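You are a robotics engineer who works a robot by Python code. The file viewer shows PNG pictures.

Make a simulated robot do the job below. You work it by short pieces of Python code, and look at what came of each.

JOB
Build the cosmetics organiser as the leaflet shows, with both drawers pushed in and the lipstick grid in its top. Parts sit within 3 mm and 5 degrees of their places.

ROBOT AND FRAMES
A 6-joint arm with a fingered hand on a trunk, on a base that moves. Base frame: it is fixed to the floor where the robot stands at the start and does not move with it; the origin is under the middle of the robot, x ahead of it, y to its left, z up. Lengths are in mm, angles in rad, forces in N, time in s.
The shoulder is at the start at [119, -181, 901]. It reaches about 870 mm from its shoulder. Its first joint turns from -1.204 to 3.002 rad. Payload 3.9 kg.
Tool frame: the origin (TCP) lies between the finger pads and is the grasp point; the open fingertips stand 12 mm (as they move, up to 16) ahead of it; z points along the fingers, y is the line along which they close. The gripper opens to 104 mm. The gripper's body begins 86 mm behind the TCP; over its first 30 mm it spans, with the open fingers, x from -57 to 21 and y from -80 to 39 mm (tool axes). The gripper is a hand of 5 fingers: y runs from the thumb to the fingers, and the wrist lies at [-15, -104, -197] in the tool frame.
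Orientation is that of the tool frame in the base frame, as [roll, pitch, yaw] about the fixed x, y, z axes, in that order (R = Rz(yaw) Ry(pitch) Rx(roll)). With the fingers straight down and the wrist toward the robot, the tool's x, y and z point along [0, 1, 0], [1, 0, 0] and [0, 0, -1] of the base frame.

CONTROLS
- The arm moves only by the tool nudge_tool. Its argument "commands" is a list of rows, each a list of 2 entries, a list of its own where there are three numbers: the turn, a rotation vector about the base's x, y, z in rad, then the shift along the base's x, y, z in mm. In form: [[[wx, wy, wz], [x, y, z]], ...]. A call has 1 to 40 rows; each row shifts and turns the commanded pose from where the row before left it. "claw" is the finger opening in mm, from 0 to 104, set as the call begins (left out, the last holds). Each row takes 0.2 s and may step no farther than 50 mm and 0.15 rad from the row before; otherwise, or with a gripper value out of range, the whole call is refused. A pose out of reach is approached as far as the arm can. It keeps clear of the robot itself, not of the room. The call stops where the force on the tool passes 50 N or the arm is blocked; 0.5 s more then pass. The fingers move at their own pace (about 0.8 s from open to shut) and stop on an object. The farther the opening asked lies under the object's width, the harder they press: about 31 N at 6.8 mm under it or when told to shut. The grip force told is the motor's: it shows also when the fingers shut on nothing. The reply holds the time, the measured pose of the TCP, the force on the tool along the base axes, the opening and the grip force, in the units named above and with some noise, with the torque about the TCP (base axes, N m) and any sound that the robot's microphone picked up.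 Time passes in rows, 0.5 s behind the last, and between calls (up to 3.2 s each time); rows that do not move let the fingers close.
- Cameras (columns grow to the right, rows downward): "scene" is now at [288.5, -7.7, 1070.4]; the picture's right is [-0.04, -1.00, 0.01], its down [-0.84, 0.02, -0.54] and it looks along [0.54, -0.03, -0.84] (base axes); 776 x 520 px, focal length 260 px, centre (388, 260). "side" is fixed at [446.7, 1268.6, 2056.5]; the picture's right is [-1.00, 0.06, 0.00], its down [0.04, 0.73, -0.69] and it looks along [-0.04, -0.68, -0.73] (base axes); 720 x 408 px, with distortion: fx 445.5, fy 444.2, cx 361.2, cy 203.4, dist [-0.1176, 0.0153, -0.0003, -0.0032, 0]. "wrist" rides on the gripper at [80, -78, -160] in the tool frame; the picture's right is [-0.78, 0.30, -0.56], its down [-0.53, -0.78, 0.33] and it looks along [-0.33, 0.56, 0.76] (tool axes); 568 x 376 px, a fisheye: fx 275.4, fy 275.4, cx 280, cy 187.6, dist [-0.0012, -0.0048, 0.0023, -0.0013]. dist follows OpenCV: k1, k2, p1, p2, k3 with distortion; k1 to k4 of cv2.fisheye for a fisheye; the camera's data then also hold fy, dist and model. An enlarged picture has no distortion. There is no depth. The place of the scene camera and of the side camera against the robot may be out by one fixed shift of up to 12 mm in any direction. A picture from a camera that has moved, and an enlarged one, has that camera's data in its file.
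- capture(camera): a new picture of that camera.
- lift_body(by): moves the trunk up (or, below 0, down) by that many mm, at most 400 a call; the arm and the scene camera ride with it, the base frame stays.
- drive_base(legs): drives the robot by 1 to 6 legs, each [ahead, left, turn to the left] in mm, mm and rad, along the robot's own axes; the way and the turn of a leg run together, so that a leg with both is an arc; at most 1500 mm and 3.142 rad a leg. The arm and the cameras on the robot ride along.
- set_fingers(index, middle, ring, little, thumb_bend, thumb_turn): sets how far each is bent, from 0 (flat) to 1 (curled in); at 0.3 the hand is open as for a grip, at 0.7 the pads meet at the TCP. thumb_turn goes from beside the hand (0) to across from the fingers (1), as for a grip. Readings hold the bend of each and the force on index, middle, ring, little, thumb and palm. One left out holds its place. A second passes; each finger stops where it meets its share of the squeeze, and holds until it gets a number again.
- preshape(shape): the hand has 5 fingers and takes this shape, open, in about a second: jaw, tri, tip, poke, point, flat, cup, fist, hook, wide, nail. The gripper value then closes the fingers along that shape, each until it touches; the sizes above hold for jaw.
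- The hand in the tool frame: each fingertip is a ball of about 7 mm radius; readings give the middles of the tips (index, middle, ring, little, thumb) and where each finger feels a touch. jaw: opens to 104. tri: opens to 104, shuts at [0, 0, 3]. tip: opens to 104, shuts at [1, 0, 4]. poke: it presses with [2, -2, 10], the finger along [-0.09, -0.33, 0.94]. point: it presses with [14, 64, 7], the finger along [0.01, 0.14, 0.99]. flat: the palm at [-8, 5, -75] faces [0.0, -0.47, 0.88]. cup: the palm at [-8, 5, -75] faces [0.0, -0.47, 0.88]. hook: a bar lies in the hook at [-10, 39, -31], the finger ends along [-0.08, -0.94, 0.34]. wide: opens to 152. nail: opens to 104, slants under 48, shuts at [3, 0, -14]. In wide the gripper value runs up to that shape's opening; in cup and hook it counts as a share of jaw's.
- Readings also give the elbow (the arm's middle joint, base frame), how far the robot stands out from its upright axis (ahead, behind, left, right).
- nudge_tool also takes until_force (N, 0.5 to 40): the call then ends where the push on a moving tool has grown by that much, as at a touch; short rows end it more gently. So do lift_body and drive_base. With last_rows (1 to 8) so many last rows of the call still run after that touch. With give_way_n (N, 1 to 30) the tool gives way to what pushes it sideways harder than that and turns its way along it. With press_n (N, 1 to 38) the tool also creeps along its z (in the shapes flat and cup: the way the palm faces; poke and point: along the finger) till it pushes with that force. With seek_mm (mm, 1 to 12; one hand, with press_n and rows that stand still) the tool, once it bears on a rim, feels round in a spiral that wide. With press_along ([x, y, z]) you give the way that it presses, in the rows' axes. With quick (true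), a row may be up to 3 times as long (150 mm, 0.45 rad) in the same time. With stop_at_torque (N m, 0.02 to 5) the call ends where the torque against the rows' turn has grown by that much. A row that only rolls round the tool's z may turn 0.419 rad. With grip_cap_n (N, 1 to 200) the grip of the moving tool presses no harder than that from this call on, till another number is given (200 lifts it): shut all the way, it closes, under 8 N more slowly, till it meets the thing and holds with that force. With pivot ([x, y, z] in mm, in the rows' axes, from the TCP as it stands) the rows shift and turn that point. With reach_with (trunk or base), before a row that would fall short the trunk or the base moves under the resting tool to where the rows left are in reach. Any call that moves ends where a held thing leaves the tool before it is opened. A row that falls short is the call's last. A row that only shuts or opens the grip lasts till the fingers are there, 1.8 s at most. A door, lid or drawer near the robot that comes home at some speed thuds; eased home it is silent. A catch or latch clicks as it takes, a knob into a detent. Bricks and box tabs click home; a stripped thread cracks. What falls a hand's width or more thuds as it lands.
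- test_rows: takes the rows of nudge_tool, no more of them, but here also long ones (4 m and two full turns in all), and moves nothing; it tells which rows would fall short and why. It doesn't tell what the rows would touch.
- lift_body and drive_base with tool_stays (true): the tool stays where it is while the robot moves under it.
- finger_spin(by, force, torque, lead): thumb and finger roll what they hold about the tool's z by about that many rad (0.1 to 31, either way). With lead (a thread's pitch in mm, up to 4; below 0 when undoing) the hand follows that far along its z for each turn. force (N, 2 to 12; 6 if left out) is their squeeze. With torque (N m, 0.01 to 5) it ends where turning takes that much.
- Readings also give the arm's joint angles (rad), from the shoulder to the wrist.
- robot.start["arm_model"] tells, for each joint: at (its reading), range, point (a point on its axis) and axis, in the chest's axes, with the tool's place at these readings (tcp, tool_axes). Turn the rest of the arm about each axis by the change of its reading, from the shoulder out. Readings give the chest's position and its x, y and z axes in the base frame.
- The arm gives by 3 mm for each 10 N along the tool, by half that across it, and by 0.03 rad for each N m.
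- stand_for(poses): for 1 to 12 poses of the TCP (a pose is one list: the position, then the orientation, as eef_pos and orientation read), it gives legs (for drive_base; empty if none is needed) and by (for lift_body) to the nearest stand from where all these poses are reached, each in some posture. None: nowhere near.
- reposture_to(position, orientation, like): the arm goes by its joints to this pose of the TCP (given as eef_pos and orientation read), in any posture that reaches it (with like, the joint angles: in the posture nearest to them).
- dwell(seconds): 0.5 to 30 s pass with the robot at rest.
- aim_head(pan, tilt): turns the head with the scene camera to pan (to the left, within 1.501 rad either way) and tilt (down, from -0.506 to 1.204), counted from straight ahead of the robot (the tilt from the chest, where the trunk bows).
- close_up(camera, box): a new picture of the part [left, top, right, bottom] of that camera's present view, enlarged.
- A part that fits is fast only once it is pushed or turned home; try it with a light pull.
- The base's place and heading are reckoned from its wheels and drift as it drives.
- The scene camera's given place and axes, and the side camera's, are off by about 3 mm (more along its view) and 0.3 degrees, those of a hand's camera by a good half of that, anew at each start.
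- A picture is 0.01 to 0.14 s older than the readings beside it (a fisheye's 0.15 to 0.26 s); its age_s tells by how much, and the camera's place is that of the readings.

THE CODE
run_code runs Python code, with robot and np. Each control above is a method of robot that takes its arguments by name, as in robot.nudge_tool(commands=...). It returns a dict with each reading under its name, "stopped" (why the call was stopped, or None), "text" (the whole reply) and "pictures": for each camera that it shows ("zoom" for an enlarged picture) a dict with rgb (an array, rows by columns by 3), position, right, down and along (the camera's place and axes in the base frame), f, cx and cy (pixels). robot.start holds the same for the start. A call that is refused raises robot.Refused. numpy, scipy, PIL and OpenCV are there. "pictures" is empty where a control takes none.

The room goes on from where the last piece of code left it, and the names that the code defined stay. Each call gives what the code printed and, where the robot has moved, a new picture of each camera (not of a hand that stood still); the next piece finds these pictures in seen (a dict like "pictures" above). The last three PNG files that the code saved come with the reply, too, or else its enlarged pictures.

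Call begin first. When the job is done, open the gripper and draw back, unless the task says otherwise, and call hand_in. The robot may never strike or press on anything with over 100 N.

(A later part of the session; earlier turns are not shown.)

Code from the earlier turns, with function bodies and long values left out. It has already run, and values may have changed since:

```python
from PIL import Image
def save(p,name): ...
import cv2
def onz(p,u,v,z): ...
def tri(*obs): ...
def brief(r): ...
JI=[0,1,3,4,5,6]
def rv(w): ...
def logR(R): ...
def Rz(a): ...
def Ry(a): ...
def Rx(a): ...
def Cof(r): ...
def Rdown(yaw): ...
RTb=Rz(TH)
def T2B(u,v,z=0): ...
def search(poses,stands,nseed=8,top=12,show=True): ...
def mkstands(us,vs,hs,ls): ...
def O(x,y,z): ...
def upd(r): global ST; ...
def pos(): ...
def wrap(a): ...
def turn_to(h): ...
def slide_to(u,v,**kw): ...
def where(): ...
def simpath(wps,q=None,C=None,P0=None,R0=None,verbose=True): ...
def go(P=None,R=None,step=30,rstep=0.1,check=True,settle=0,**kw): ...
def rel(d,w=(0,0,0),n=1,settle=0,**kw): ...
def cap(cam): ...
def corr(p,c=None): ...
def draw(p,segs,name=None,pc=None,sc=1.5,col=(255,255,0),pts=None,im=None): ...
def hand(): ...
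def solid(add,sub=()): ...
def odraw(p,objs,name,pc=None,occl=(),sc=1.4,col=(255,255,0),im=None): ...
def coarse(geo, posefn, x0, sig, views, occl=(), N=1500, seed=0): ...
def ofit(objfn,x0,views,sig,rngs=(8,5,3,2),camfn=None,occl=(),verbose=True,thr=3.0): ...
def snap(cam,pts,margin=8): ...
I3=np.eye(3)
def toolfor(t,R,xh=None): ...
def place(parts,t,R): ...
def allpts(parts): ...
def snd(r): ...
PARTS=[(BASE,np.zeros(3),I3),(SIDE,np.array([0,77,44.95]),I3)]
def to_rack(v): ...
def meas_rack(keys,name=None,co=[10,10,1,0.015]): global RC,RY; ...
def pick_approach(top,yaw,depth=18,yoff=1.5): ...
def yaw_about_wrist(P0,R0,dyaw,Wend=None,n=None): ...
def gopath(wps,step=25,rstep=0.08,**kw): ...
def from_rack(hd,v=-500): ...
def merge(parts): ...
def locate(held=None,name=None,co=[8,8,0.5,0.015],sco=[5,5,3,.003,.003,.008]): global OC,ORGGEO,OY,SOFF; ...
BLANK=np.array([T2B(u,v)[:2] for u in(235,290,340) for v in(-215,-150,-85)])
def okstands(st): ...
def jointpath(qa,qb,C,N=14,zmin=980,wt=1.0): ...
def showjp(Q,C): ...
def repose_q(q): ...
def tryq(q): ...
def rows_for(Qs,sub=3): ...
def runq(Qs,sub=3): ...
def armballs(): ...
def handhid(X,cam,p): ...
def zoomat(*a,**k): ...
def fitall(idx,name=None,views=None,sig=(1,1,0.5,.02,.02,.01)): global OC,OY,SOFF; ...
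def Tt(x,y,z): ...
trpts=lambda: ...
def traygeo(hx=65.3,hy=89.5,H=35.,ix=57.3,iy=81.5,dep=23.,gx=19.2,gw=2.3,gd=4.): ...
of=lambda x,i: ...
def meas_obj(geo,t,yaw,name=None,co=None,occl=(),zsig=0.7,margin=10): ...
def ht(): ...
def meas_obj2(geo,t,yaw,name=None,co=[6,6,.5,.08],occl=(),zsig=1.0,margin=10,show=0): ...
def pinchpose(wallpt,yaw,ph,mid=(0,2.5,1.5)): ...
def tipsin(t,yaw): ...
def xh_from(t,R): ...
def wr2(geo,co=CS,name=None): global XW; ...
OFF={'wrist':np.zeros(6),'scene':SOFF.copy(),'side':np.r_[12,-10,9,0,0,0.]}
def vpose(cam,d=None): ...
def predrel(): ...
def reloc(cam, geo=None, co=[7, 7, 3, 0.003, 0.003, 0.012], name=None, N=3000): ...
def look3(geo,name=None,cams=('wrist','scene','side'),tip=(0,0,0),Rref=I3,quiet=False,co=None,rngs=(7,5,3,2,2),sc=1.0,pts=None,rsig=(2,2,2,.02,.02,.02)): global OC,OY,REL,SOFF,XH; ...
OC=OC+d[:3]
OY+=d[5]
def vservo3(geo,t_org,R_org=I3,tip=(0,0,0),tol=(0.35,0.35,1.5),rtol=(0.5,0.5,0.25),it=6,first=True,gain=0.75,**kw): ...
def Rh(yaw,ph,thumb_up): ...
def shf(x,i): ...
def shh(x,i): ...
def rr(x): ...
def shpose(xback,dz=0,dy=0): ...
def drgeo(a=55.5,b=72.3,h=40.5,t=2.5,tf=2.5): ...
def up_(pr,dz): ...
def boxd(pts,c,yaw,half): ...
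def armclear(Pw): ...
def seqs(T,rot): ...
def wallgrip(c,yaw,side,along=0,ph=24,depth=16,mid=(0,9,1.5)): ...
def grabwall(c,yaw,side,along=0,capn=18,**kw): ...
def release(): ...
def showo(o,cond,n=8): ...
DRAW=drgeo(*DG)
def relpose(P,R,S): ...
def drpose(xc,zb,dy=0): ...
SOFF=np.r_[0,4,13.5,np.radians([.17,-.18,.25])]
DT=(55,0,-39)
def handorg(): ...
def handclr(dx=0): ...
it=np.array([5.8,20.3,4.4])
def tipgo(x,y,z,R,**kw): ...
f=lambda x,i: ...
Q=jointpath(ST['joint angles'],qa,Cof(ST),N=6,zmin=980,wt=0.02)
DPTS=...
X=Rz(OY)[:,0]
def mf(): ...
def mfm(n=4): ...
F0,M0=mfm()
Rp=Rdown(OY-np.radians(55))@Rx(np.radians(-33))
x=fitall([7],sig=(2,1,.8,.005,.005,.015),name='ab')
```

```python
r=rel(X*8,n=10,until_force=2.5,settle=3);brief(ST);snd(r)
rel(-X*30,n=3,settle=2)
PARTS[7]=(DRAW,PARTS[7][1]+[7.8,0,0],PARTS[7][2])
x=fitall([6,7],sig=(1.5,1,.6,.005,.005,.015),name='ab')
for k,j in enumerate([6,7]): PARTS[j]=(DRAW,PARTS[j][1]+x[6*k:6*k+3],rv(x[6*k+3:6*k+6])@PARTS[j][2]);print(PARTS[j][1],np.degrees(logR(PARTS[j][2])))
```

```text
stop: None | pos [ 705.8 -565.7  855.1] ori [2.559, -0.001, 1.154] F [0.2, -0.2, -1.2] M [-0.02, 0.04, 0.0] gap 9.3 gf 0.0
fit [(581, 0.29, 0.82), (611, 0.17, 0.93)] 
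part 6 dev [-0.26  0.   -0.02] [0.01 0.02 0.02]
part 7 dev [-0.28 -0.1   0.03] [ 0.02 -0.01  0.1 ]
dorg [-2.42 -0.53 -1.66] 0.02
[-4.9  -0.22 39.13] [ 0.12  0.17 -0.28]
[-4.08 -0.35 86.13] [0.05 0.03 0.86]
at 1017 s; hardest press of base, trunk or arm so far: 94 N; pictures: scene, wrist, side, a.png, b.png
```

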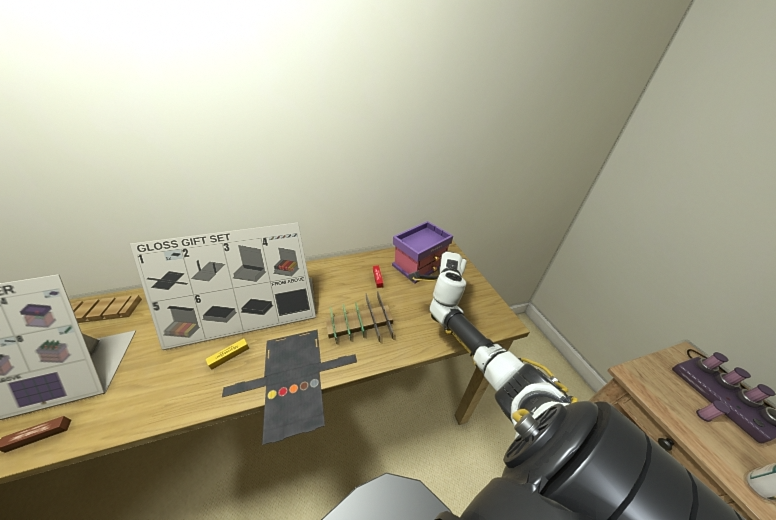

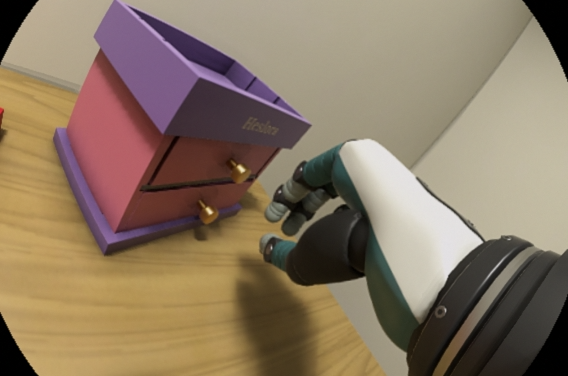

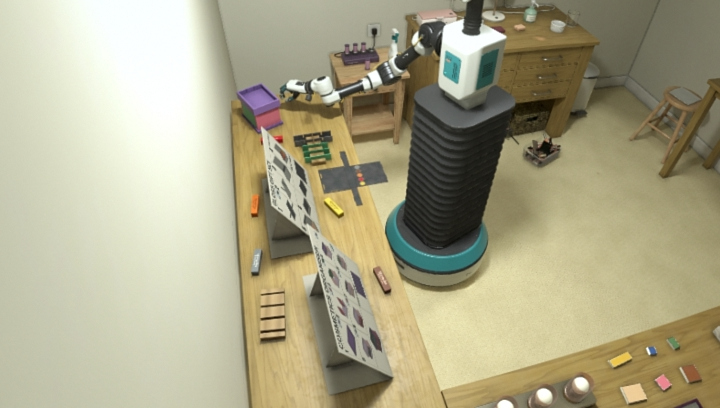

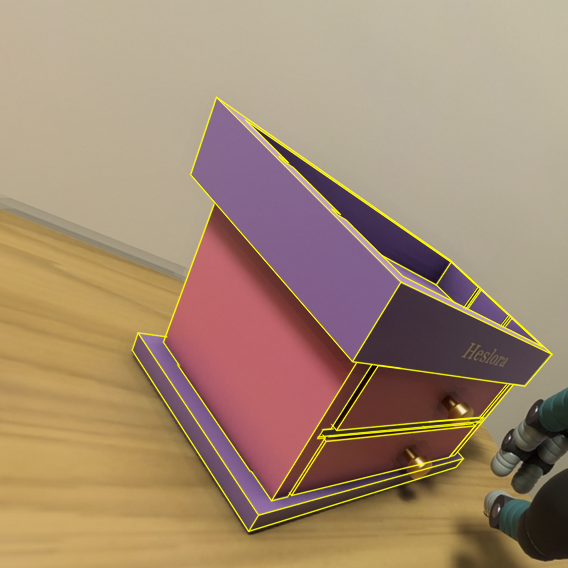

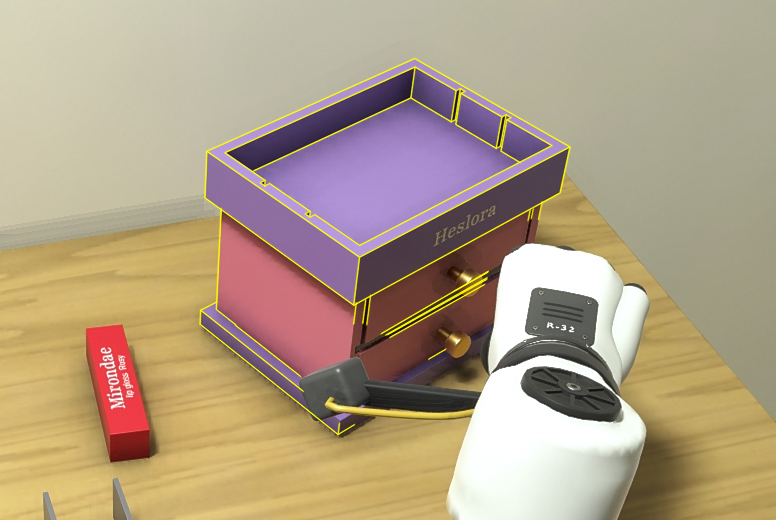

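```python
rel(-X*25,n=2)
Pq,Rq=T2B(500,-500,950),Rdown(OY-np.radians(65))@Rx(np.radians(-15))
P2,R2=T2B(470,-440,900),Rdown(np.radians(0))@Rx(np.radians(5))
print(simpath([(Pq,Rq),(P2,R2)]))
go(Pq,Rq);go(P2,R2,settle=2);where()
upd(robot.aim_head(pan=-0.4,tilt=0.7))
RP=[T2B(u,v,z_) for u in (400,590) for v in (-270,-490) for z_ in (782,815)]
za=snap('wrist',RP,margin=4);save(za,'a.png');zb=snap('scene',np.array(RP)+SOFF[:3],margin=4);save(zb,'b.png')
```

```text
sim ok mar 0.36 sg 0.33 clr 186 [ 0.32  0.39  1.85  0.11 -1.64  0.53]
(np.True_, array([ 0.32,  0.39,  0.  ,  1.85,  0.11, -1.64,  0.53]))
robot uv [-115.63 -247.48] hd 29.5 lift 300.0 q [ 0.32  0.37  1.86  0.09 -1.66  0.53] tcp uv [ 469.15 -437.51  898.9 ] elbow uv [ 113.17 -490.91  956.  ]
at 1024 s; hardest press of base, trunk or arm so far: 94 N; pictures: scene, wrist, side, a.png, b.png
```

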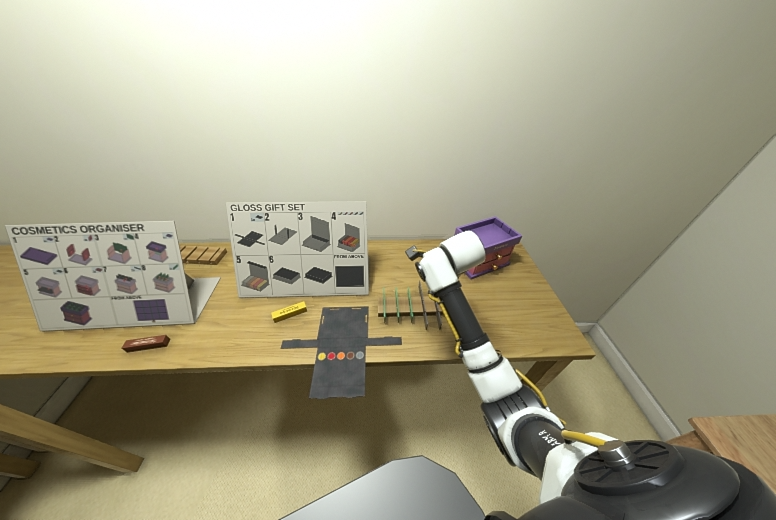

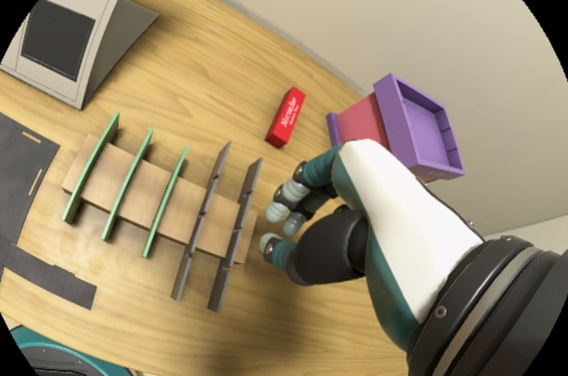

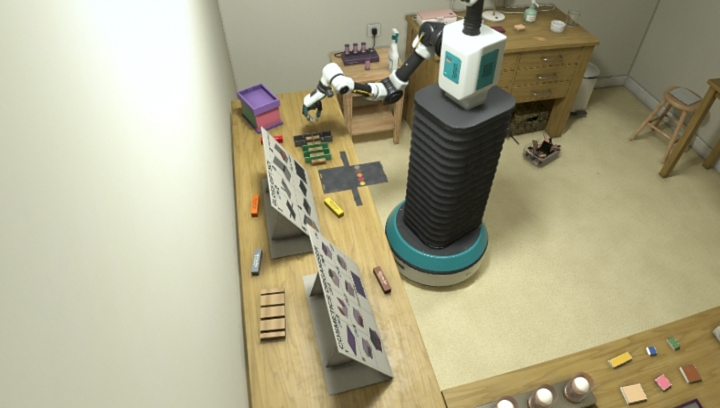

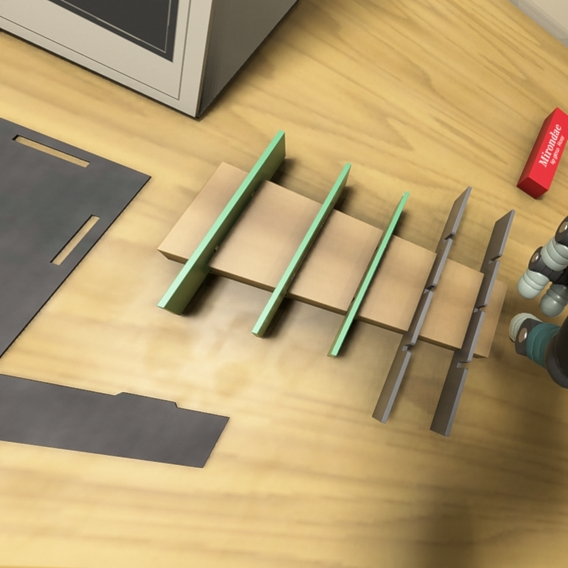

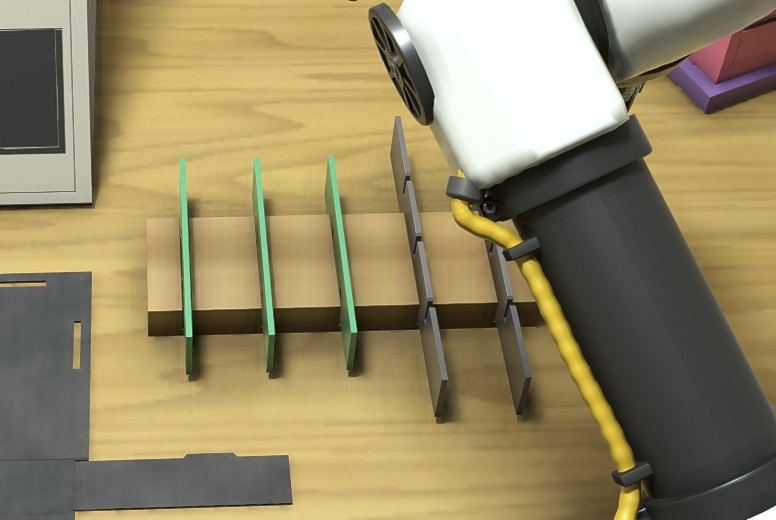

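```python
ca=corr(za);cb=corr(zb);cb['position']=cb['position']-SOFF[:3]
E={}
for n,a,b in [('g1f',(281,132),(182,159)),('g1n',(164,306),(189,337)),('g2f',(348,165),(257,158)),('g2n',(257,333),(271,335)),('g3f',(407,193),(331,156)),('g3n',(332,354),(353,333)),('d1f',(469,187),(398,117)),('d1n',(385,420),(444,380)),('d2n',(447,435),(528,377)),('blkf',(222,162),(147,219)),('blkn',(159,249),(149,311))]:
    E[n],e=tri((ca,*a),(cb,*b));print(n,RTb.T@E[n],e)
print(RTb.T@onz(ca,513,210,E['d1f'][2]),RTb.T@onz(ca,505,281,E['blkf'][2]),RTb.T@onz(ca,487,357,E['blkf'][2]))
z=snap('side',np.array(RP)+OFF['side'][:3],margin=2);save(z,'a.png')
```

```text
g1f [ 547.41 -285.79  813.99] [1.1, 1.1]
g1n [ 434.47 -283.68  811.21] [1.0, 1.0]
g2f [ 547.24 -326.    812.35] [1.1, 1.1]
g2n [ 433.37 -323.93  810.82] [0.3, 0.3]
g3f [ 548.45 -366.53  809.78] [0.7, 0.7]
g3n [ 432.34 -363.16  810.96] [0.8, 0.8]
d1f [ 579.6  -408.28  805.02] [0.6, 0.6]
d1n [ 404.2  -403.9   809.83] [0.2, 0.2]
d2n [ 402.62 -443.65  811.7 ] [0.4, 0.4]
blkf [ 520.43 -265.76  798.15] [1.4, 1.4]
blkn [ 461.83 -264.81  796.85] [1.4, 1.4]
[ 578.83 -449.7   805.02] [ 518.96 -462.03  798.15] [ 457.53 -463.38  798.15]
at 1024 s; hardest press of base, trunk or arm so far: 94 N; pictures: a.png
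```

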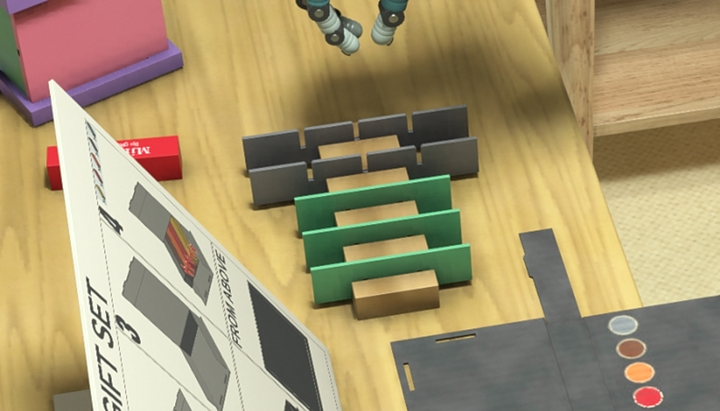

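```python
def darkgeo(L=85.2,t=3.2,h=27.,p=41.,w=4.,d=13.5): return solid([(-L,L,-t/2,t/2,-h,0)],[(c-w/2,c+w/2,-5,5,-d,1) for c in (-p,0,p)])
def greengeo(L=57.2,t=3.2,h=27.,p=19.38,w=4.,d=13.5): return solid([(-L,L,-t/2,t/2,-h,0)],[(c-w/2,c+w/2,-5,5,-h-1,-h+d) for c in (-p,p)])
zc=z;zc['arm']=(zc['arm'][0]+OFF['side'][:3],zc['arm'][1])
KY=np.radians(8.7);KC=T2B(490.5,-364.7,812.)
def rackparts(x):
    # x: 0-3 centre,yaw ; 4 Ld 5 Lg 6 t 7 h 8 p 9 w 10 d 11 spacing 12 blocktop ; 13.. per strip (dx,dy,lean)
    ps=[]
    for k in range(5):
        g=greengeo(x[5],x[6],x[7],19.38,x[9],x[10]) if k<3 else darkgeo(x[4],x[6],x[7],x[8],x[9],x[10])
        ps.append((g,np.array([x[13+3*k],(2-k)*x[11]+x[14+3*k],0]),Rx(x[15+3*k])))
    return ps
def blk(x): return solid([(-30,30,-99,99,-30,x[12])],[(-31,31,k*x[11]-2.2,k*x[11]+2.2,-27.2,0) for k in range(-2,3)])
x0=np.r_[KC,KY,85.2,57.2,3.2,27,41,4,13.5,40,-14,np.zeros(15),SOFF[:3],OFF['side'][:3],0,0]
def ko(x,i): return place(rackparts(x)+[(blk(x),np.zeros(3),I3)],x[:3]+[0*x[:3],x[28:31],x[31:34]][i],Rz(x[3]+[0,x[34],x[35]][i]))
d,s=coarse(merge(rackparts(x0)),lambda x,i:(KC+x[:3],Rz(KY+x[3])),np.r_[OFF['side'][:3],0.02],[8,8,3,.015],[zc],N=3000);print(d,s);x0[31:34]=d[:3];x0[35]=d[3]
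x=ofit(ko,x0,[za,zb,zc],[2,2,2,.02,1,1,.3,2,1,.5,1.5,.5,2]+[1,.7,.04]*5+[2,2,2,3,3,3,.01,.02],rngs=(6,4,3,2,2));print();print(RTb.T@x[:3],np.degrees(x[3]),x[4:13],ofit.sd[4:13]);print(x[13:28].reshape(5,3)*[1,1,57.3],x[28:])
for i,(v,n) in enumerate(zip([za,zb,zc],'abc')): odraw(v,ko(x,i),n+'.png',sc=1.3)
```

```text
[13.52 14.68  9.46  0.03] 0.7954100630617185
fit [(436, 0.34, 0.71), (692, 0.16, 0.95), (188, 0.11, 0.83)] 
[ 490.48 -364.74  811.16] 8.723031362818109 [ 85.18  57.15   2.93  29.52  41.06   4.05  13.63  39.9  -15.05] [0.35 0.49 0.07 0.46 0.36 0.43 1.4  0.08 0.34]
[[ 0.04 -0.54  4.22]
 [-0.1  -0.54  0.48]
 [-0.11 -0.46  0.6 ]
 [-0.16 -0.44  0.99]
 [-0.04 -0.48  0.84]] [ 0.16  3.96 14.65 13.92 14.4  10.82  0.    0.02]
at 1024 s; hardest press of base, trunk or arm so far: 94 N; pictures: a.png, b.png, c.png
```

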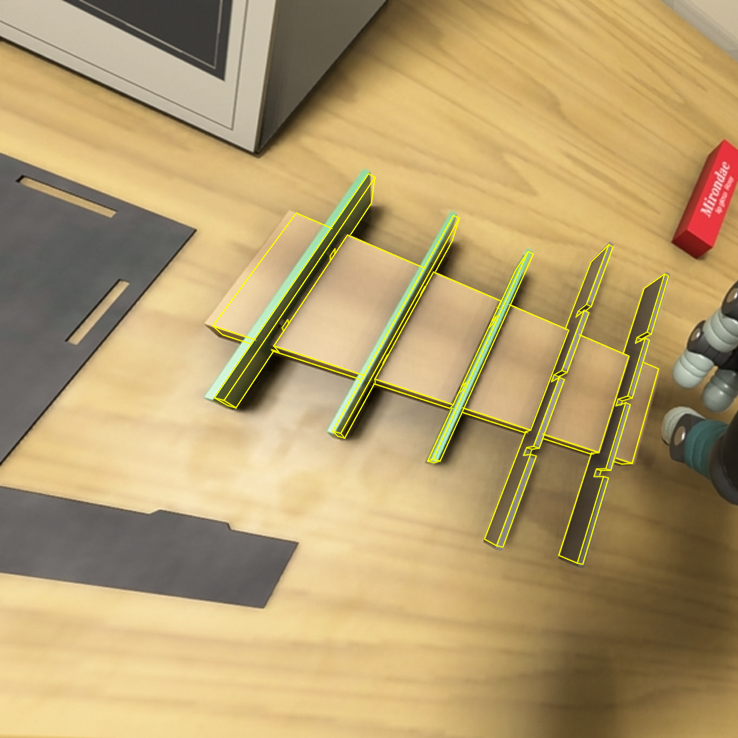

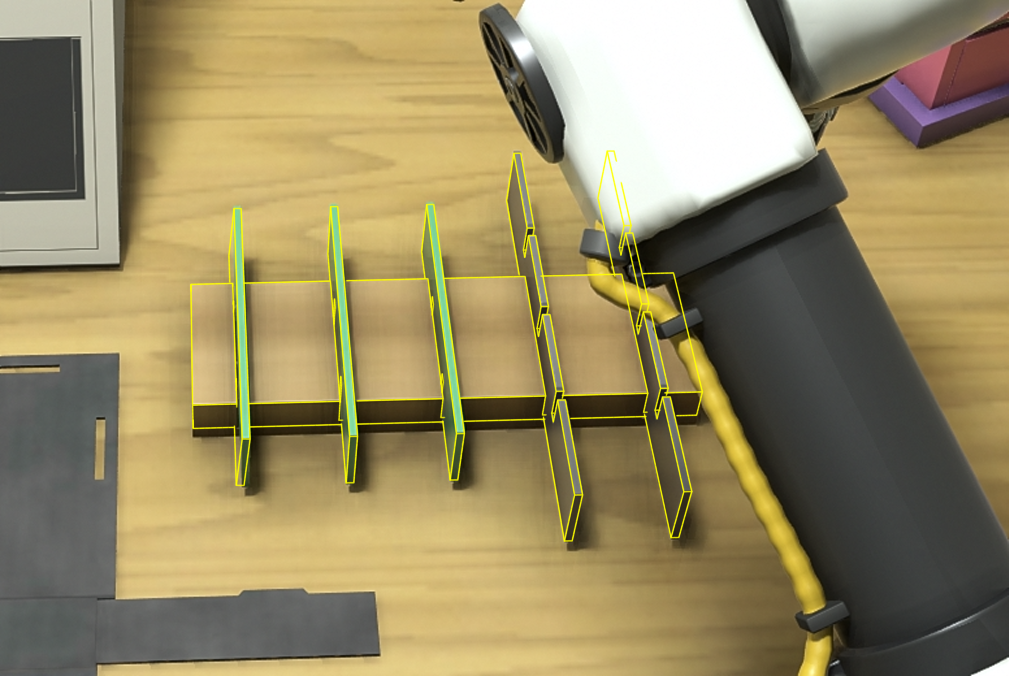

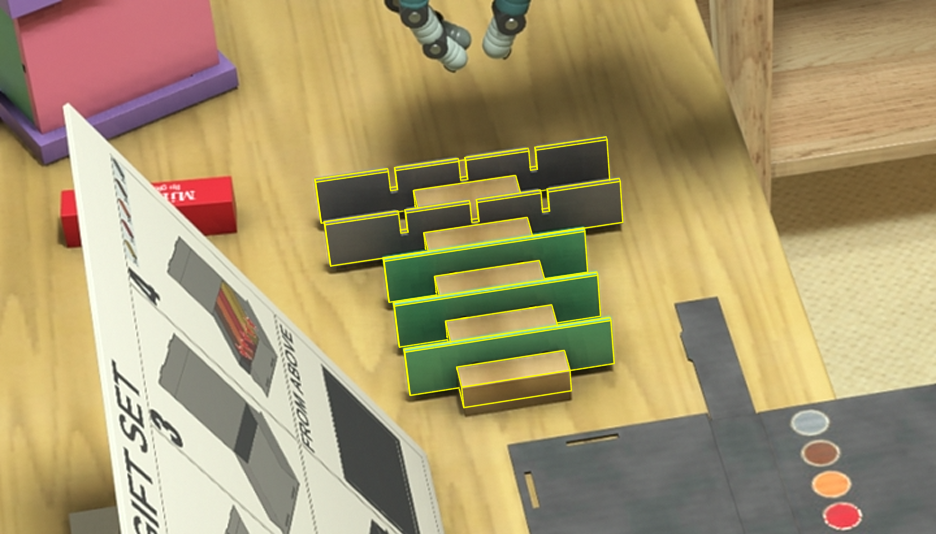

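```python
KX=x.copy();KC=x[:3].copy();KY=x[3]
DARK=darkgeo(85.2,2.95,29.5,41.06,4.,15.);GREEN=greengeo(57.15,2.95,29.5,19.38,4.,15.)
def kpos(k): return KC+Rz(KY)@np.array([0,(2-k)*39.9-0.5,0])
st=okstands(mkstands(np.arange(-190,1,38),np.arange(-620,-100,65),range(5,76,10),[200,250,300]))
st=[s for s in st if np.linalg.norm(BLANK-np.array(s[:2]),axis=1).min()>325];print(len(st))
def seq(pk,yk,pl,yl):
    ym=yk+wrap(yl-yk)/2
    return [(pk+[0,0,60],Rdown(yk)),(pk+[0,0,-5],Rdown(yk)),(pk+[0,0,100],Rdown(yk)),(np.r_[(pk[:2]+pl[:2])/2,pl[2]+60],Rdown(ym)),(pl+[0,0,50],Rdown(yl)),(pl,Rdown(yl))]
ed=lambda qs:qs[0][1]<1.4
for nm,sq in [('dark +v,+X',seq(kpos(4),KY+np.pi/2,O(19,0,125),OY)),('dark -v,+X',seq(kpos(3),KY-np.pi/2,O(19,0,125),OY)),('green +v,+Y',seq(kpos(0),KY+np.pi/2,O(0,-41,125),OY+np.pi/2)),('green -v,-Y',seq(kpos(0),KY-np.pi/2,O(0,-41,125),OY-np.pi/2))]:
    print(nm);o=search(sq,st,show=False);showo(o,lambda qs:True,6)
```

```text
864
dark +v,+X
[ -76. -360.] 45 300 sc 0.75 [ 0.12  0.98  1.35 -1.57  1.28  1.92] [ 0.78  1.01  0.43 -2.02  1.01  2.35]
[ -76. -425.] 35 300 sc 0.75 [ 0.51  0.52  1.26 -2.06  1.55  1.93] [ 1.03  0.71  0.41 -2.39  1.    2.44]
[ -76. -490.] 35 300 sc 0.75 [ 0.58  0.37  1.23 -2.21  1.56  1.97] [ 1.    0.62  0.56 -2.49  1.04  2.61]
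[ -76. -360.] 35 250 sc 0.75 [ 0.48  0.74  1.37 -1.83  1.6   1.98] [ 1.11  0.84  0.44 -2.32  1.13  2.38]
[ -38. -425.] 35 300 sc 0.75 [ 0.39  0.55  1.43 -2.02  1.54  2.02] [ 0.76  0.78  0.81 -2.29  1.11  2.64]
[ -76. -425.] 45 300 sc 0.75 [ 0.28  0.8   1.37 -1.79  1.37  2.03] [ 0.71  0.96  0.65 -2.12  1.03  2.58]
dark -v,+X
none at 4
green +v,+Y
[  -0. -620.] 65 300 sc 0.66 [ 0.5   0.11  1.62  0.46 -1.53 -0.5 ] [ 0.33  1.22  1.    1.76 -1.6  -1.48]
[  -0. -620.] 65 300 sc 0.65 [ 0.51  0.38  1.37 -2.4   1.35  2.49] [ 0.5   1.14  0.48 -1.58  1.69  1.21]
[  -0. -620.] 65 250 sc 0.56 [ 0.59  0.42  1.51 -2.37  1.48  2.59] [ 0.4   1.26  0.64 -1.39  1.71  1.32]
[  -0. -620.] 55 300 sc 0.42 [ 0.63  0.14  1.24 -2.55  1.39  2.35] [ 1.01  0.91  0.22 -2.11  1.73  1.1 ]
[  -0. -620.] 65 250 sc 0.35 [ 0.57  0.13  1.76  0.48 -1.68 -0.42] [ 0.2   1.42  1.11  2.02 -1.53 -1.44]
[  -0. -620.] 55 300 sc 0.25 [ 0.62 -0.11  1.44  0.32 -1.53 -0.66] [ 0.85  0.85  0.8   1.22 -1.83 -1.56]
green -v,-Y
none at 4
at 1024 s; hardest press of base, trunk or arm so far: 94 N; pictures: none, as the robot has not moved
```

```python
st=okstands(mkstands([-150,-110,-70,-30,0],np.arange(-620,101,60),range(5,86,10),[300,350,400]))
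st=[s for s in st if np.linalg.norm(BLANK-np.array(s[:2]),axis=1).min()>325];print(len(st))
def seq(pk,yk,pl,yl,lean=0,tilt=0):
    ym=yk+wrap(yl-yk)/2;L=Ry(np.radians(lean))@Rx(np.radians(tilt))
    return [(pk+[0,0,60],Rdown(yk)@L),(pk+[0,0,-5],Rdown(yk)@L),(pk+[0,0,100],Rdown(yk)@L),(np.r_[(pk[:2]+pl[:2])/2,pl[2]+50],Rdown(ym)@L),(pl+[0,0,40],Rdown(yl)@L),(pl,Rdown(yl)@L)]
print('dark');o=search(seq(kpos(4),KY+np.pi/2,O(19,0,125),OY),st,show=False);showo(o,lambda qs:qs[0][5]<0 and qs[0][1]<1.3,6)
for nm,sq in [('green +v,+Y',seq(kpos(0),KY+np.pi/2,O(0,-41,125),OY+np.pi/2)),('green -v,-Y',seq(kpos(2),KY-np.pi/2,O(0,-41,125),OY-np.pi/2)),('green -v,-Y lean',seq(kpos(2),KY-np.pi/2,O(0,-41,125),OY-np.pi/2,12))]:
    print(nm);o=search(sq,st,show=False);showo(o,lambda qs:True,6)
```

```text
1107
dark
[ -70. -620.] 65 350 sc 0.75 [ 0.15  0.63  1.72  0.96 -1.26 -0.51] [ 0.06  1.05  1.36  0.75 -0.93  0.51]
[ -70. -560.] 55 300 sc 0.75 [ 0.27  0.58  1.81  0.99 -1.47 -0.55] [ 0.38  0.92  1.34  0.72 -1.15  0.25]
[ -70. -620.] 55 300 sc 0.75 [ 0.42  0.36  1.69  0.79 -1.56 -0.61] [ 0.53  0.75  1.3   0.53 -1.23  0.23]
[  -0. -620.] 55 350 sc 0.75 [ 0.22  0.23  1.83  0.65 -1.5  -0.62] [ 0.2   0.77  1.58  0.5  -1.17  0.45]
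[ -30. -560.] 55 350 sc 0.75 [ 0.14  0.48  1.85  0.88 -1.4  -0.59] [ 0.15  0.92  1.47  0.69 -1.03  0.39]
[   0. -500.] 45 300 sc 0.75 [ 0.18  0.42  2.03  0.91 -1.62 -0.59] [ 0.28  0.88  1.59  0.72 -1.21  0.26]
green +v,+Y
[  -0. -620.] 65 300 sc 0.68 [ 0.5   0.11  1.62  0.46 -1.53 -0.5 ] [ 0.33  1.22  1.    1.76 -1.6  -1.48]
[  -0. -620.] 65 300 sc 0.68 [ 0.51  0.38  1.37 -2.4   1.35  2.49] [ 0.5   1.14  0.48 -1.58  1.69  1.21]
[  -0. -620.] 65 350 sc 0.68 [ 0.45  0.1   1.5   0.45 -1.39 -0.56] [ 0.44  1.09  0.83  1.59 -1.61 -1.6 ]
[  -0. -620.] 55 300 sc 0.42 [ 0.63  0.14  1.24 -2.55  1.39  2.35] [ 1.01  0.91  0.22 -2.11  1.73  1.1 ]
[  -0. -620.] 65 350 sc 0.40 [ 0.47  0.34  1.25 -2.4   1.23  2.4 ] [ 0.65  1.05  0.23 -1.77  1.64  1.04]
[  -0. -620.] 55 300 sc 0.29 [ 0.62 -0.11  1.44  0.32 -1.53 -0.66] [ 0.85  0.85  0.8   1.22 -1.83 -1.56]
green -v,-Y
[  -0. -440.] 35 400 sc 0.06 [ 0.6  -0.36  0.81 -0.79 -1.86  2.23] [ 0.79  0.32  0.62 -0.42 -1.35  1.49]
green -v,-Y lean
[ -70. -440.] 45 400 sc 0.37 [ 0.59 -0.17  0.85 -0.74 -1.76  2.36] [ 0.74  0.53  0.55 -0.27 -1.12  1.64]
[ -70. -380.] 35 350 sc 0.30 [ 0.57 -0.26  1.05 -0.87 -1.81  2.13] [ 1.    0.45  0.37 -0.37 -1.06  1.5 ]
[ -70. -380.] 45 400 sc 0.29 [ 0.46 -0.08  1.08 -0.7  -1.8   2.25] [ 0.74  0.62  0.47 -0.19 -1.03  1.57]
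[ -30. -440.] 45 400 sc 0.25 [ 0.47 -0.23  1.03 -0.81 -1.82  2.33] [ 0.48  0.57  0.96 -0.15 -1.32  1.67]
[ -30. -500.] 45 400 sc 0.24 [ 0.63 -0.29  0.75 -0.8  -1.78  2.47] [ 0.55  0.45  0.94 -0.27 -1.37  1.7 ]
[  -0. -440.] 45 400 sc 0.21 [ 0.39 -0.28  1.14 -0.86 -1.84  2.31] [ 0.33  0.59  1.17 -0.1  -1.42  1.71]
at 1024 s; hardest press of base, trunk or arm so far: 94 N; pictures: none, as the robot has not moved
```

```python
st=mkstands([-15,0],[-640,-620,-600],[60,65,70],[300,330])
sq=seq(kpos(4),KY+np.pi/2,O(19,0,125),OY)+seq(kpos(0),KY+np.pi/2,O(0,-41,125),OY+np.pi/2)[2:3]
o1=search(seq(kpos(4),KY+np.pi/2,O(19,0,125),OY),st,show=False);o2=search(seq(kpos(0),KY+np.pi/2,O(0,-41,125),OY+np.pi/2),st,show=False);o3=search(seq(kpos(2),KY+np.pi/2,O(0,41,125),OY+np.pi/2),st,show=False)
c_=lambda qs:qs[0][5]<0 and qs[0][1]<1.3
sc={}
for k,o in enumerate([o1,o2,o3]):
    for s,qs,v in o:
        if c_(qs): sc.setdefault(s,[0,0,0])[k]=max(sc.setdefault(s,[0,0,0])[k],v)
for s,v in sorted(sc.items(),key=lambda a:-min(a[1]))[:8]: print(np.round(RTb.T@np.r_[s[:2],0])[:2],round(np.degrees(s[2])),s[3],np.round(v,2))
```

```text
[  -0. -640.] 60 330 [0.75 0.6  0.75]
[  -0. -620.] 60 330 [0.49 0.6  0.8 ]
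[ -15. -640.] 60 300 [0.75 0.38 0.55]
[ -15. -620.] 60 300 [0.25 0.37 0.59]
[ -15. -640.] 60 330 [0.75 0.17 0.65]
[ -15. -620.] 60 330 [0.75 0.   0.67]
[  -0. -620.] 65 330 [0.  0.7 0. ]
[  -0. -640.] 65 300 [0.  0.7 0.9]
at 1024 s; hardest press of base, trunk or arm so far: 94 N; pictures: none, as the robot has not moved
```

```python
SS=mkstands([0],[-635],[61],[320])[0]
Rk=Rdown(KY+np.pi/2)
o=search([(kpos(4)+[0,0,190],Rk)]+seq(kpos(4),KY+np.pi/2,O(19,0,125),OY),[SS],show=False,nseed=40);qs=[a for a in o if c_(a[1])][0][1];qa=qs[0];print(np.array(qs)[:,JI])
go(pos()+[0,0,90]);upd(robot.lift_body(by=20));where()
Q=jointpath(ST['joint angles'],qa,Cof(ST),N=6,zmin=1000,wt=0.02);showjp(Q,Cof(ST))
```

```text
[[ 0.36  0.54  2.14  0.92 -1.73 -0.18]
 [ 0.17  0.4   1.95  0.74 -1.48 -0.43]
 [ 0.13  0.33  1.8   0.7  -1.34 -0.56]
 [ 0.21  0.44  2.03  0.79 -1.56 -0.35]
 [-0.02  1.11  2.06  0.9  -1.14  0.4 ]
 [-0.18  1.33  1.79  0.79 -0.98  0.93]
 [-0.08  1.11  1.72  0.67 -1.04  0.78]]
robot uv [-115.73 -247.46] hd 29.5 lift 320.0 q [ 0.48  0.41  1.94  0.15 -1.9   0.51] tcp uv [ 467.34 -438.62 1008.6 ] elbow uv [ 156.05 -485.58 1005.1 ]
0 [ 0.48  0.41  1.94  0.15 -1.9   0.51] [ 467. -439. 1009.] tilt 5 elb [ 158. -486. 1002.] 277 0.28
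1 [ 0.46  0.43  1.97  0.28 -1.86  0.4 ] [ 464. -421. 1006.] tilt 5 elb [ 153. -495. 1001.] 279 0.27
2 [ 0.44  0.45  2.01  0.41 -1.83  0.28] [ 455. -405. 1003.] tilt 5 elb [ 148. -503. 1000.] 282 0.26
3 [ 0.42  0.47  2.05  0.54 -1.81  0.17] [ 444. -389. 1001.] tilt 4 elb [ 144. -511. 1000.] 285 0.25
4 [ 0.4   0.5   2.08  0.67 -1.78  0.05] [ 432. -372. 1000.] tilt 3 elb [ 140. -519. 1000.] 288 0.25
5 [ 0.38  0.52  2.11  0.79 -1.76 -0.06] [ 419. -356. 1000.] tilt 2 elb [ 136. -528. 1001.] 291 0.24
code70:19: RuntimeWarning: invalid value encountered in arccos
  for k in range(len(Q)): print(k,Q[k,JI],np.round(RTb.T@(C[0]+C[1]@p[k])),'tilt',round(np.degrees(np.arccos(-(C[1]@R[k])[2,2]))),'elb',np.round(RTb.T@Pw[k,2]),round(cl[k]),'%.2f'%sv[k])
Traceback (most recent call last):
  File "code206", line 5, in <module>
    Q=jointpath(ST['joint angles'],qa,Cof(ST),N=6,zmin=1000,wt=0.02);showjp(Q,Cof(ST))
                                                                     ~~~~~~^^^^^^^^^^^
  File "code70", line 19, in showjp
    for k in range(len(Q)): print(k,Q[k,JI],np.round(RTb.T@(C[0]+C[1]@p[k])),'tilt',round(np.degrees(np.arccos(-(C[1]@R[k])[2,2]))),'elb',np.round(RTb.T@Pw[k,2]),round(cl[k]),'%.2f'%sv[k])
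                                                                                    ~~~~~^^^^^^^^^^^^^^^^^^^^^^^^^^^^^^^^^^^^^^^^^^
ValueError: cannot convert float NaN to integer
at 1026 s; hardest press of base, trunk or arm so far: 94 N; pictures: scene, wrist, side
```

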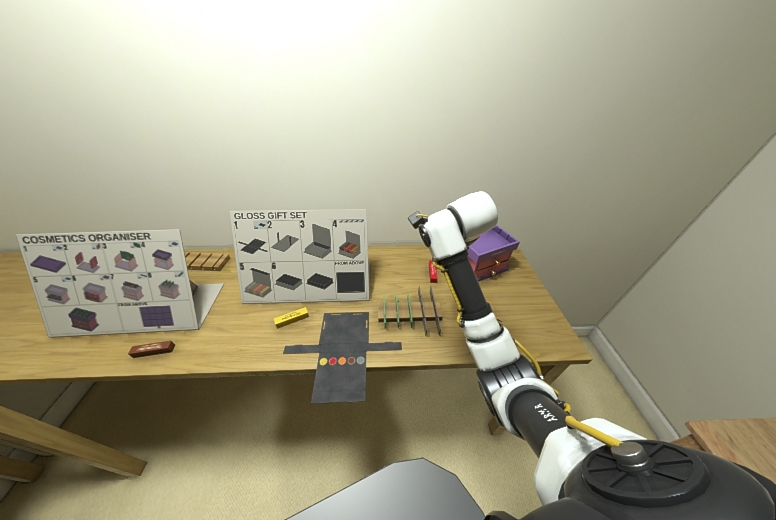

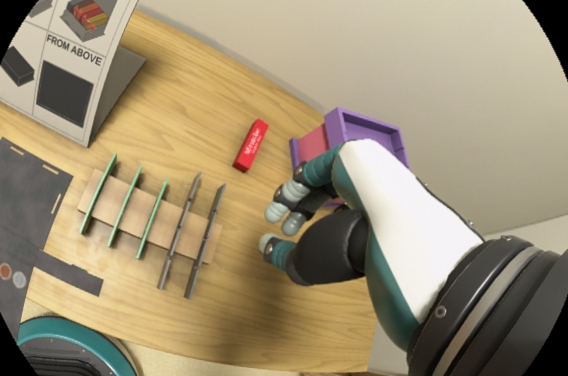

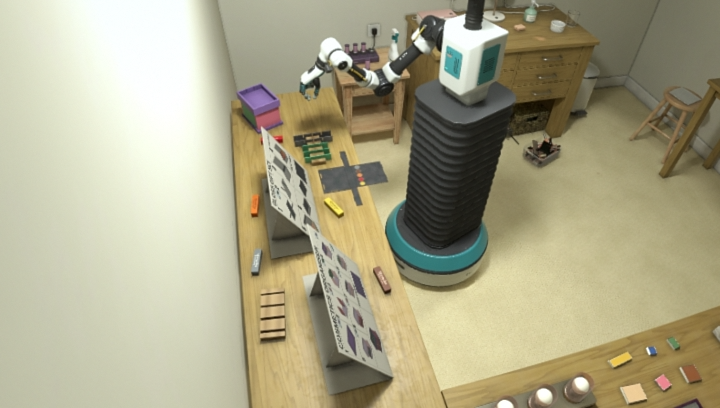

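```python
runq(Q[1:],sub=2);turn_to(np.radians(61));slide_to(-115,-560);slide_to(-60,-635);where();print(ST['stopped'])
upd(robot.aim_head(pan=-0.6,tilt=0.75))
s=cap('scene');s['cam']='scene'
draw(s,[(T2B(325,-856,782)+SOFF[:3],T2B(325,0,782)+SOFF[:3]),(T2B(325,-856,782)+SOFF[:3],T2B(849,-856,782)+SOFF[:3])],'a.png',sc=1.3)
C=Cof(ST);print(ST['stands out'])
```

```text
None [ 0.46  0.43  1.97  0.27 -1.86  0.39] dq 0.01 0.0
None [ 0.43  0.46  2.02  0.42 -1.83  0.29] dq 0.01 0.0
None [ 0.42  0.46  2.04  0.52 -1.82  0.16] dq 0.01 0.1
None [ 0.4   0.49  2.08  0.66 -1.78  0.06] dq 0.00 0.0
None [ 0.38  0.51  2.1   0.79 -1.76 -0.07] dq 0.01 0.1
None [ 0.36  0.54  2.15  0.92 -1.74 -0.18] dq 0.00 0.1
robot uv [ -62.33 -636.85] hd 61.2 lift 319.0 q [ 0.36  0.54  2.14  0.92 -1.74 -0.18] tcp uv [ 427.41 -443.35  997.2 ] elbow uv [ 296.9  -748.12 1005.4 ]
None
[515.0, 324.0, 293.0, 428.0]
at 1039 s; hardest press of base, trunk or arm so far: 94 N; pictures: scene, wrist, side, a.png
```

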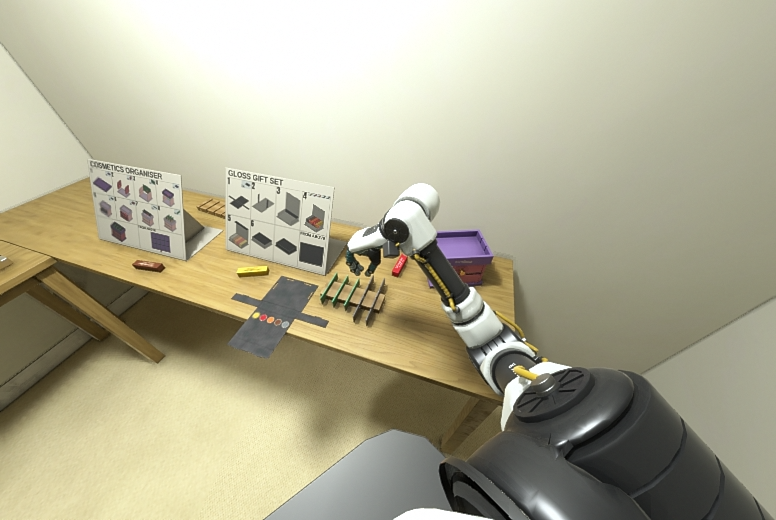

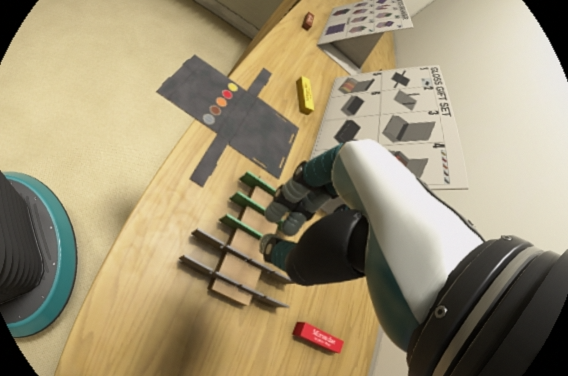

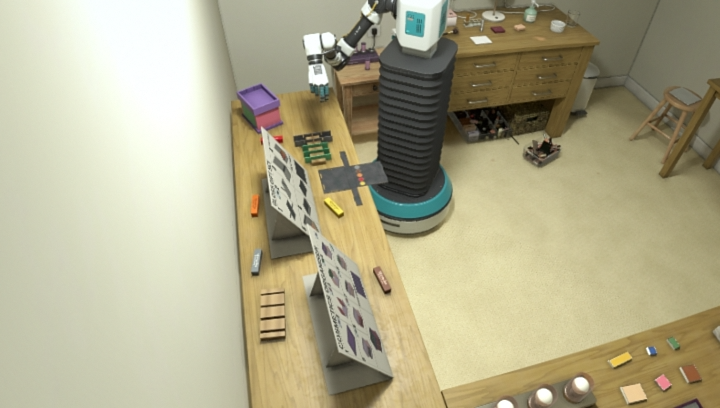

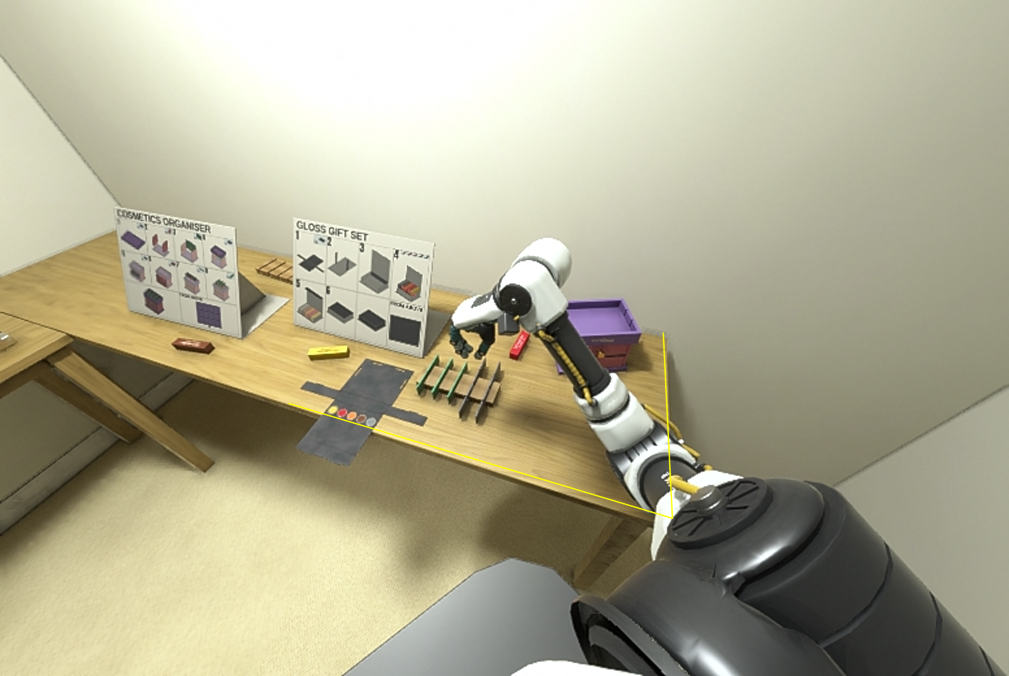

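```python
slide_to(-2,-635);where();print(ST['stopped'])
upd(robot.set_fingers(index=0.6,middle=0.6,thumb_bend=0.64,thumb_turn=1.0));hand()
def blkgeo(): return solid([(-30,30,-99,99,-33.5,-15)],[(-31,31,k*39.9-2.2,k*39.9+2.2,-29.6,0) for k in range(-2,3)])
BLK=blkgeo();INRACK=[0,1,2,3,4]
def kparts(): return [(GREEN if k<3 else DARK,np.array([0,(2-k)*39.9,0]),I3) for k in INRACK]+[(BLK,np.zeros(3),I3)]
def kpos(k): return KC+Rz(KY)@np.array([0,(2-k)*39.9,0])
def meas_k(name=None,co=[6,6,2,.015]):
    global KC,KY
    ps=kparts();P_=allpts(place(ps,KC,Rz(KY)));vs=[snap('wrist',P_,margin=8),snap('scene',P_+SOFF[:3],margin=6)]
    x0=np.r_[KC,KY]
    if co is not None: x0,s=coarse(merge(ps),lambda x,i:(x[:3]+i*SOFF[:3],Rz(x[3])),x0,co,vs,N=2500);print('coarse %.2f'%s,end=' ')
    f=lambda x,i:place(ps,x[:3]+i*x[4:7],Rz(x[3]+i*x[7]))
    x=ofit(f,np.r_[x0,SOFF[:3],0],vs,[2,2,2,.02,2,2,2,.005],rngs=(6,4,3,2,2));print('rack',RTb.T@x[:3],np.degrees(x[3]).round(2),'delta',x[:3]-KC,'soff',x[4:7],'sd',ofit.sd[:3])
    KC=x[:3].copy();KY=x[3]
    if name:
        for i,c in enumerate(name):
            if c!='-': odraw(vs[i],f(x,i),c+'.png',sc=1.1)
XP=np.r_[-1.5,3.0,-3.5,np.radians([3,0,4])]   # strip top centre in the tool frame at the pick
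def kpose(k,dz=0): return toolfor(kpos(k)+[0,0,dz],Rz(KY),XP)
go(*kpose(4,55),settle=2);where()
meas_k('ab')
```

```text
robot uv [  -2.73 -638.02] hd 61.0 lift 319.0 q [ 0.36  0.54  2.14  0.92 -1.74 -0.18] tcp uv [ 490.25 -442.86  997.4 ] elbow uv [ 357.52 -751.6  1002.8 ]
None
fingers gap 20.9 bend [0.61, 0.6, 0.95, 0.96, 0.64, 1.0] ff [0.0, 0.0, 0.0, 0.0, 0.0, 0.1] tips [[6.3, 19.0, 4.6], [-11.2, 19.6, 4.3], [-25.1, -6.9, -55.9], [-37.6, -8.0, -61.7], [-0.5, -16.7, 3.7]]
robot uv [  -2.93 -637.98] hd 61.0 lift 319.0 q [ 0.12  0.46  1.96  0.85 -1.4  -0.49] tcp uv [ 484.96 -447.51  862.9 ] elbow uv [ 297.73 -785.43  969.5 ]
coarse 0.58 fit [(456, 0.37, 0.64), (696, 0.29, 0.74)] rack [ 491.69 -363.86  817.56] 8.65 delta [1.04 1.07 6.4 ] soff [ 2.7   2.81 11.39] sd [0.11 0.13 0.2 ]
at 1044 s; hardest press of base, trunk or arm so far: 94 N; pictures: scene, wrist, side, a.png, b.png
```

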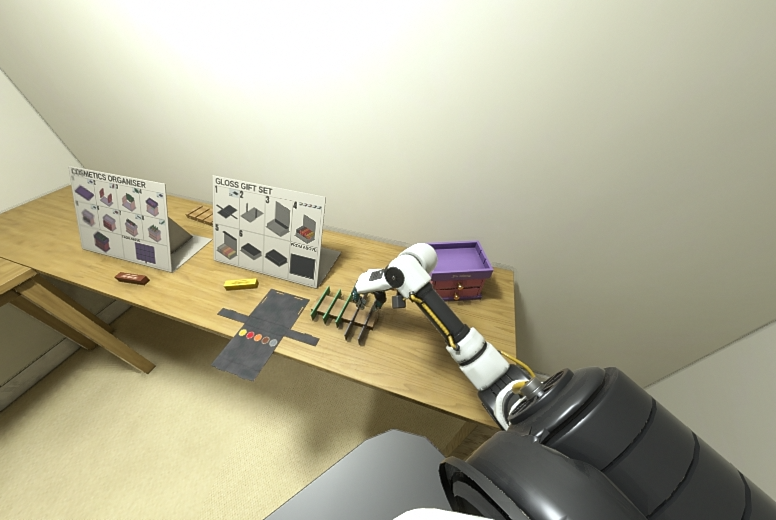

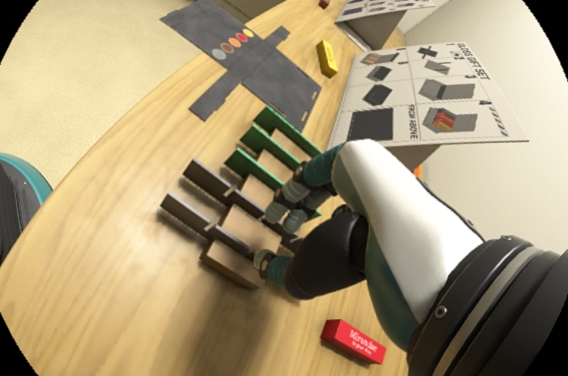

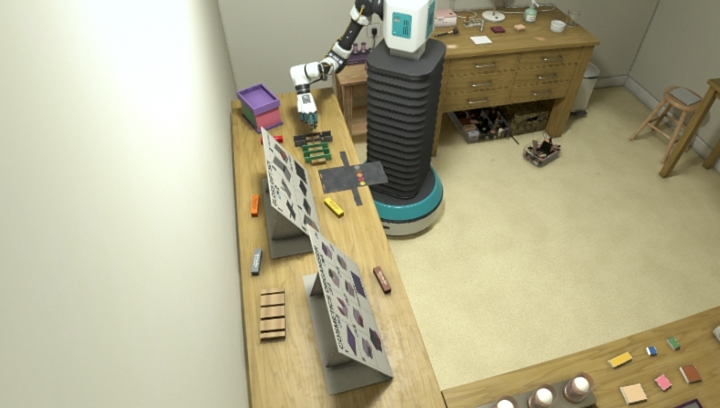

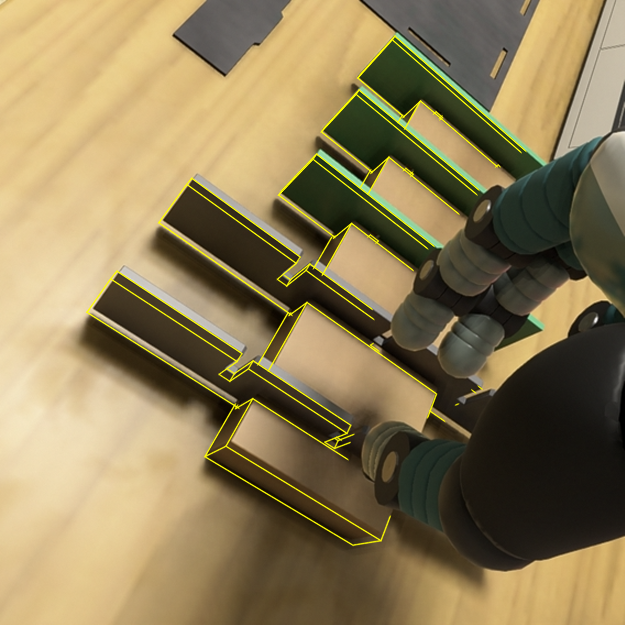

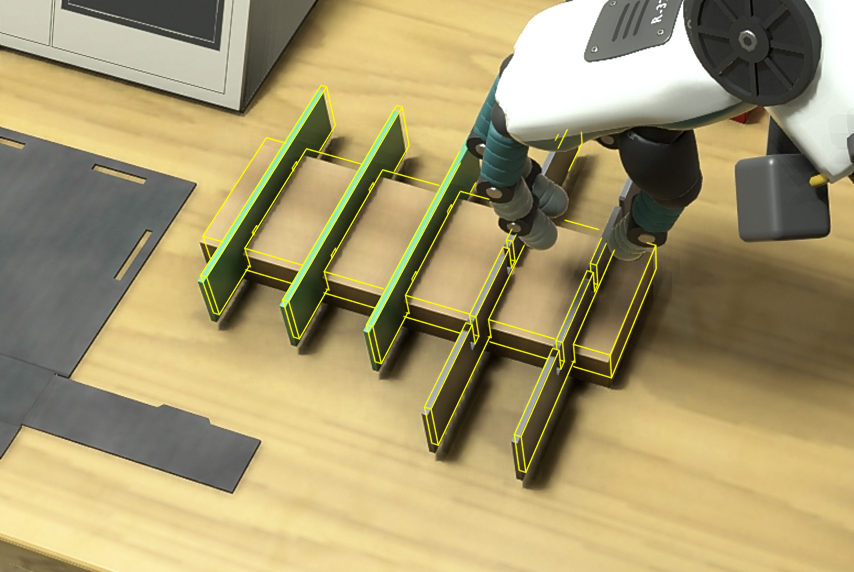

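```python
P_=allpts(place([kparts()[k] for k in (3,4)],KC,Rz(KY)))
va=snap('wrist',P_,margin=6);vb=snap('scene',allpts(place(kparts(),KC+SOFF[:3],Rz(KY))),margin=4)
Image.fromarray(cv2.resize(va['rgb'],None,fx=1.6,fy=1.6,interpolation=cv2.INTER_CUBIC)).save('a.png');Image.fromarray(cv2.resize(vb['rgb'],None,fx=1.4,fy=1.4,interpolation=cv2.INTER_CUBIC)).save('b.png')
```

```text
at 1044 s; hardest press of base, trunk or arm so far: 94 N; pictures: a.png, b.png
```

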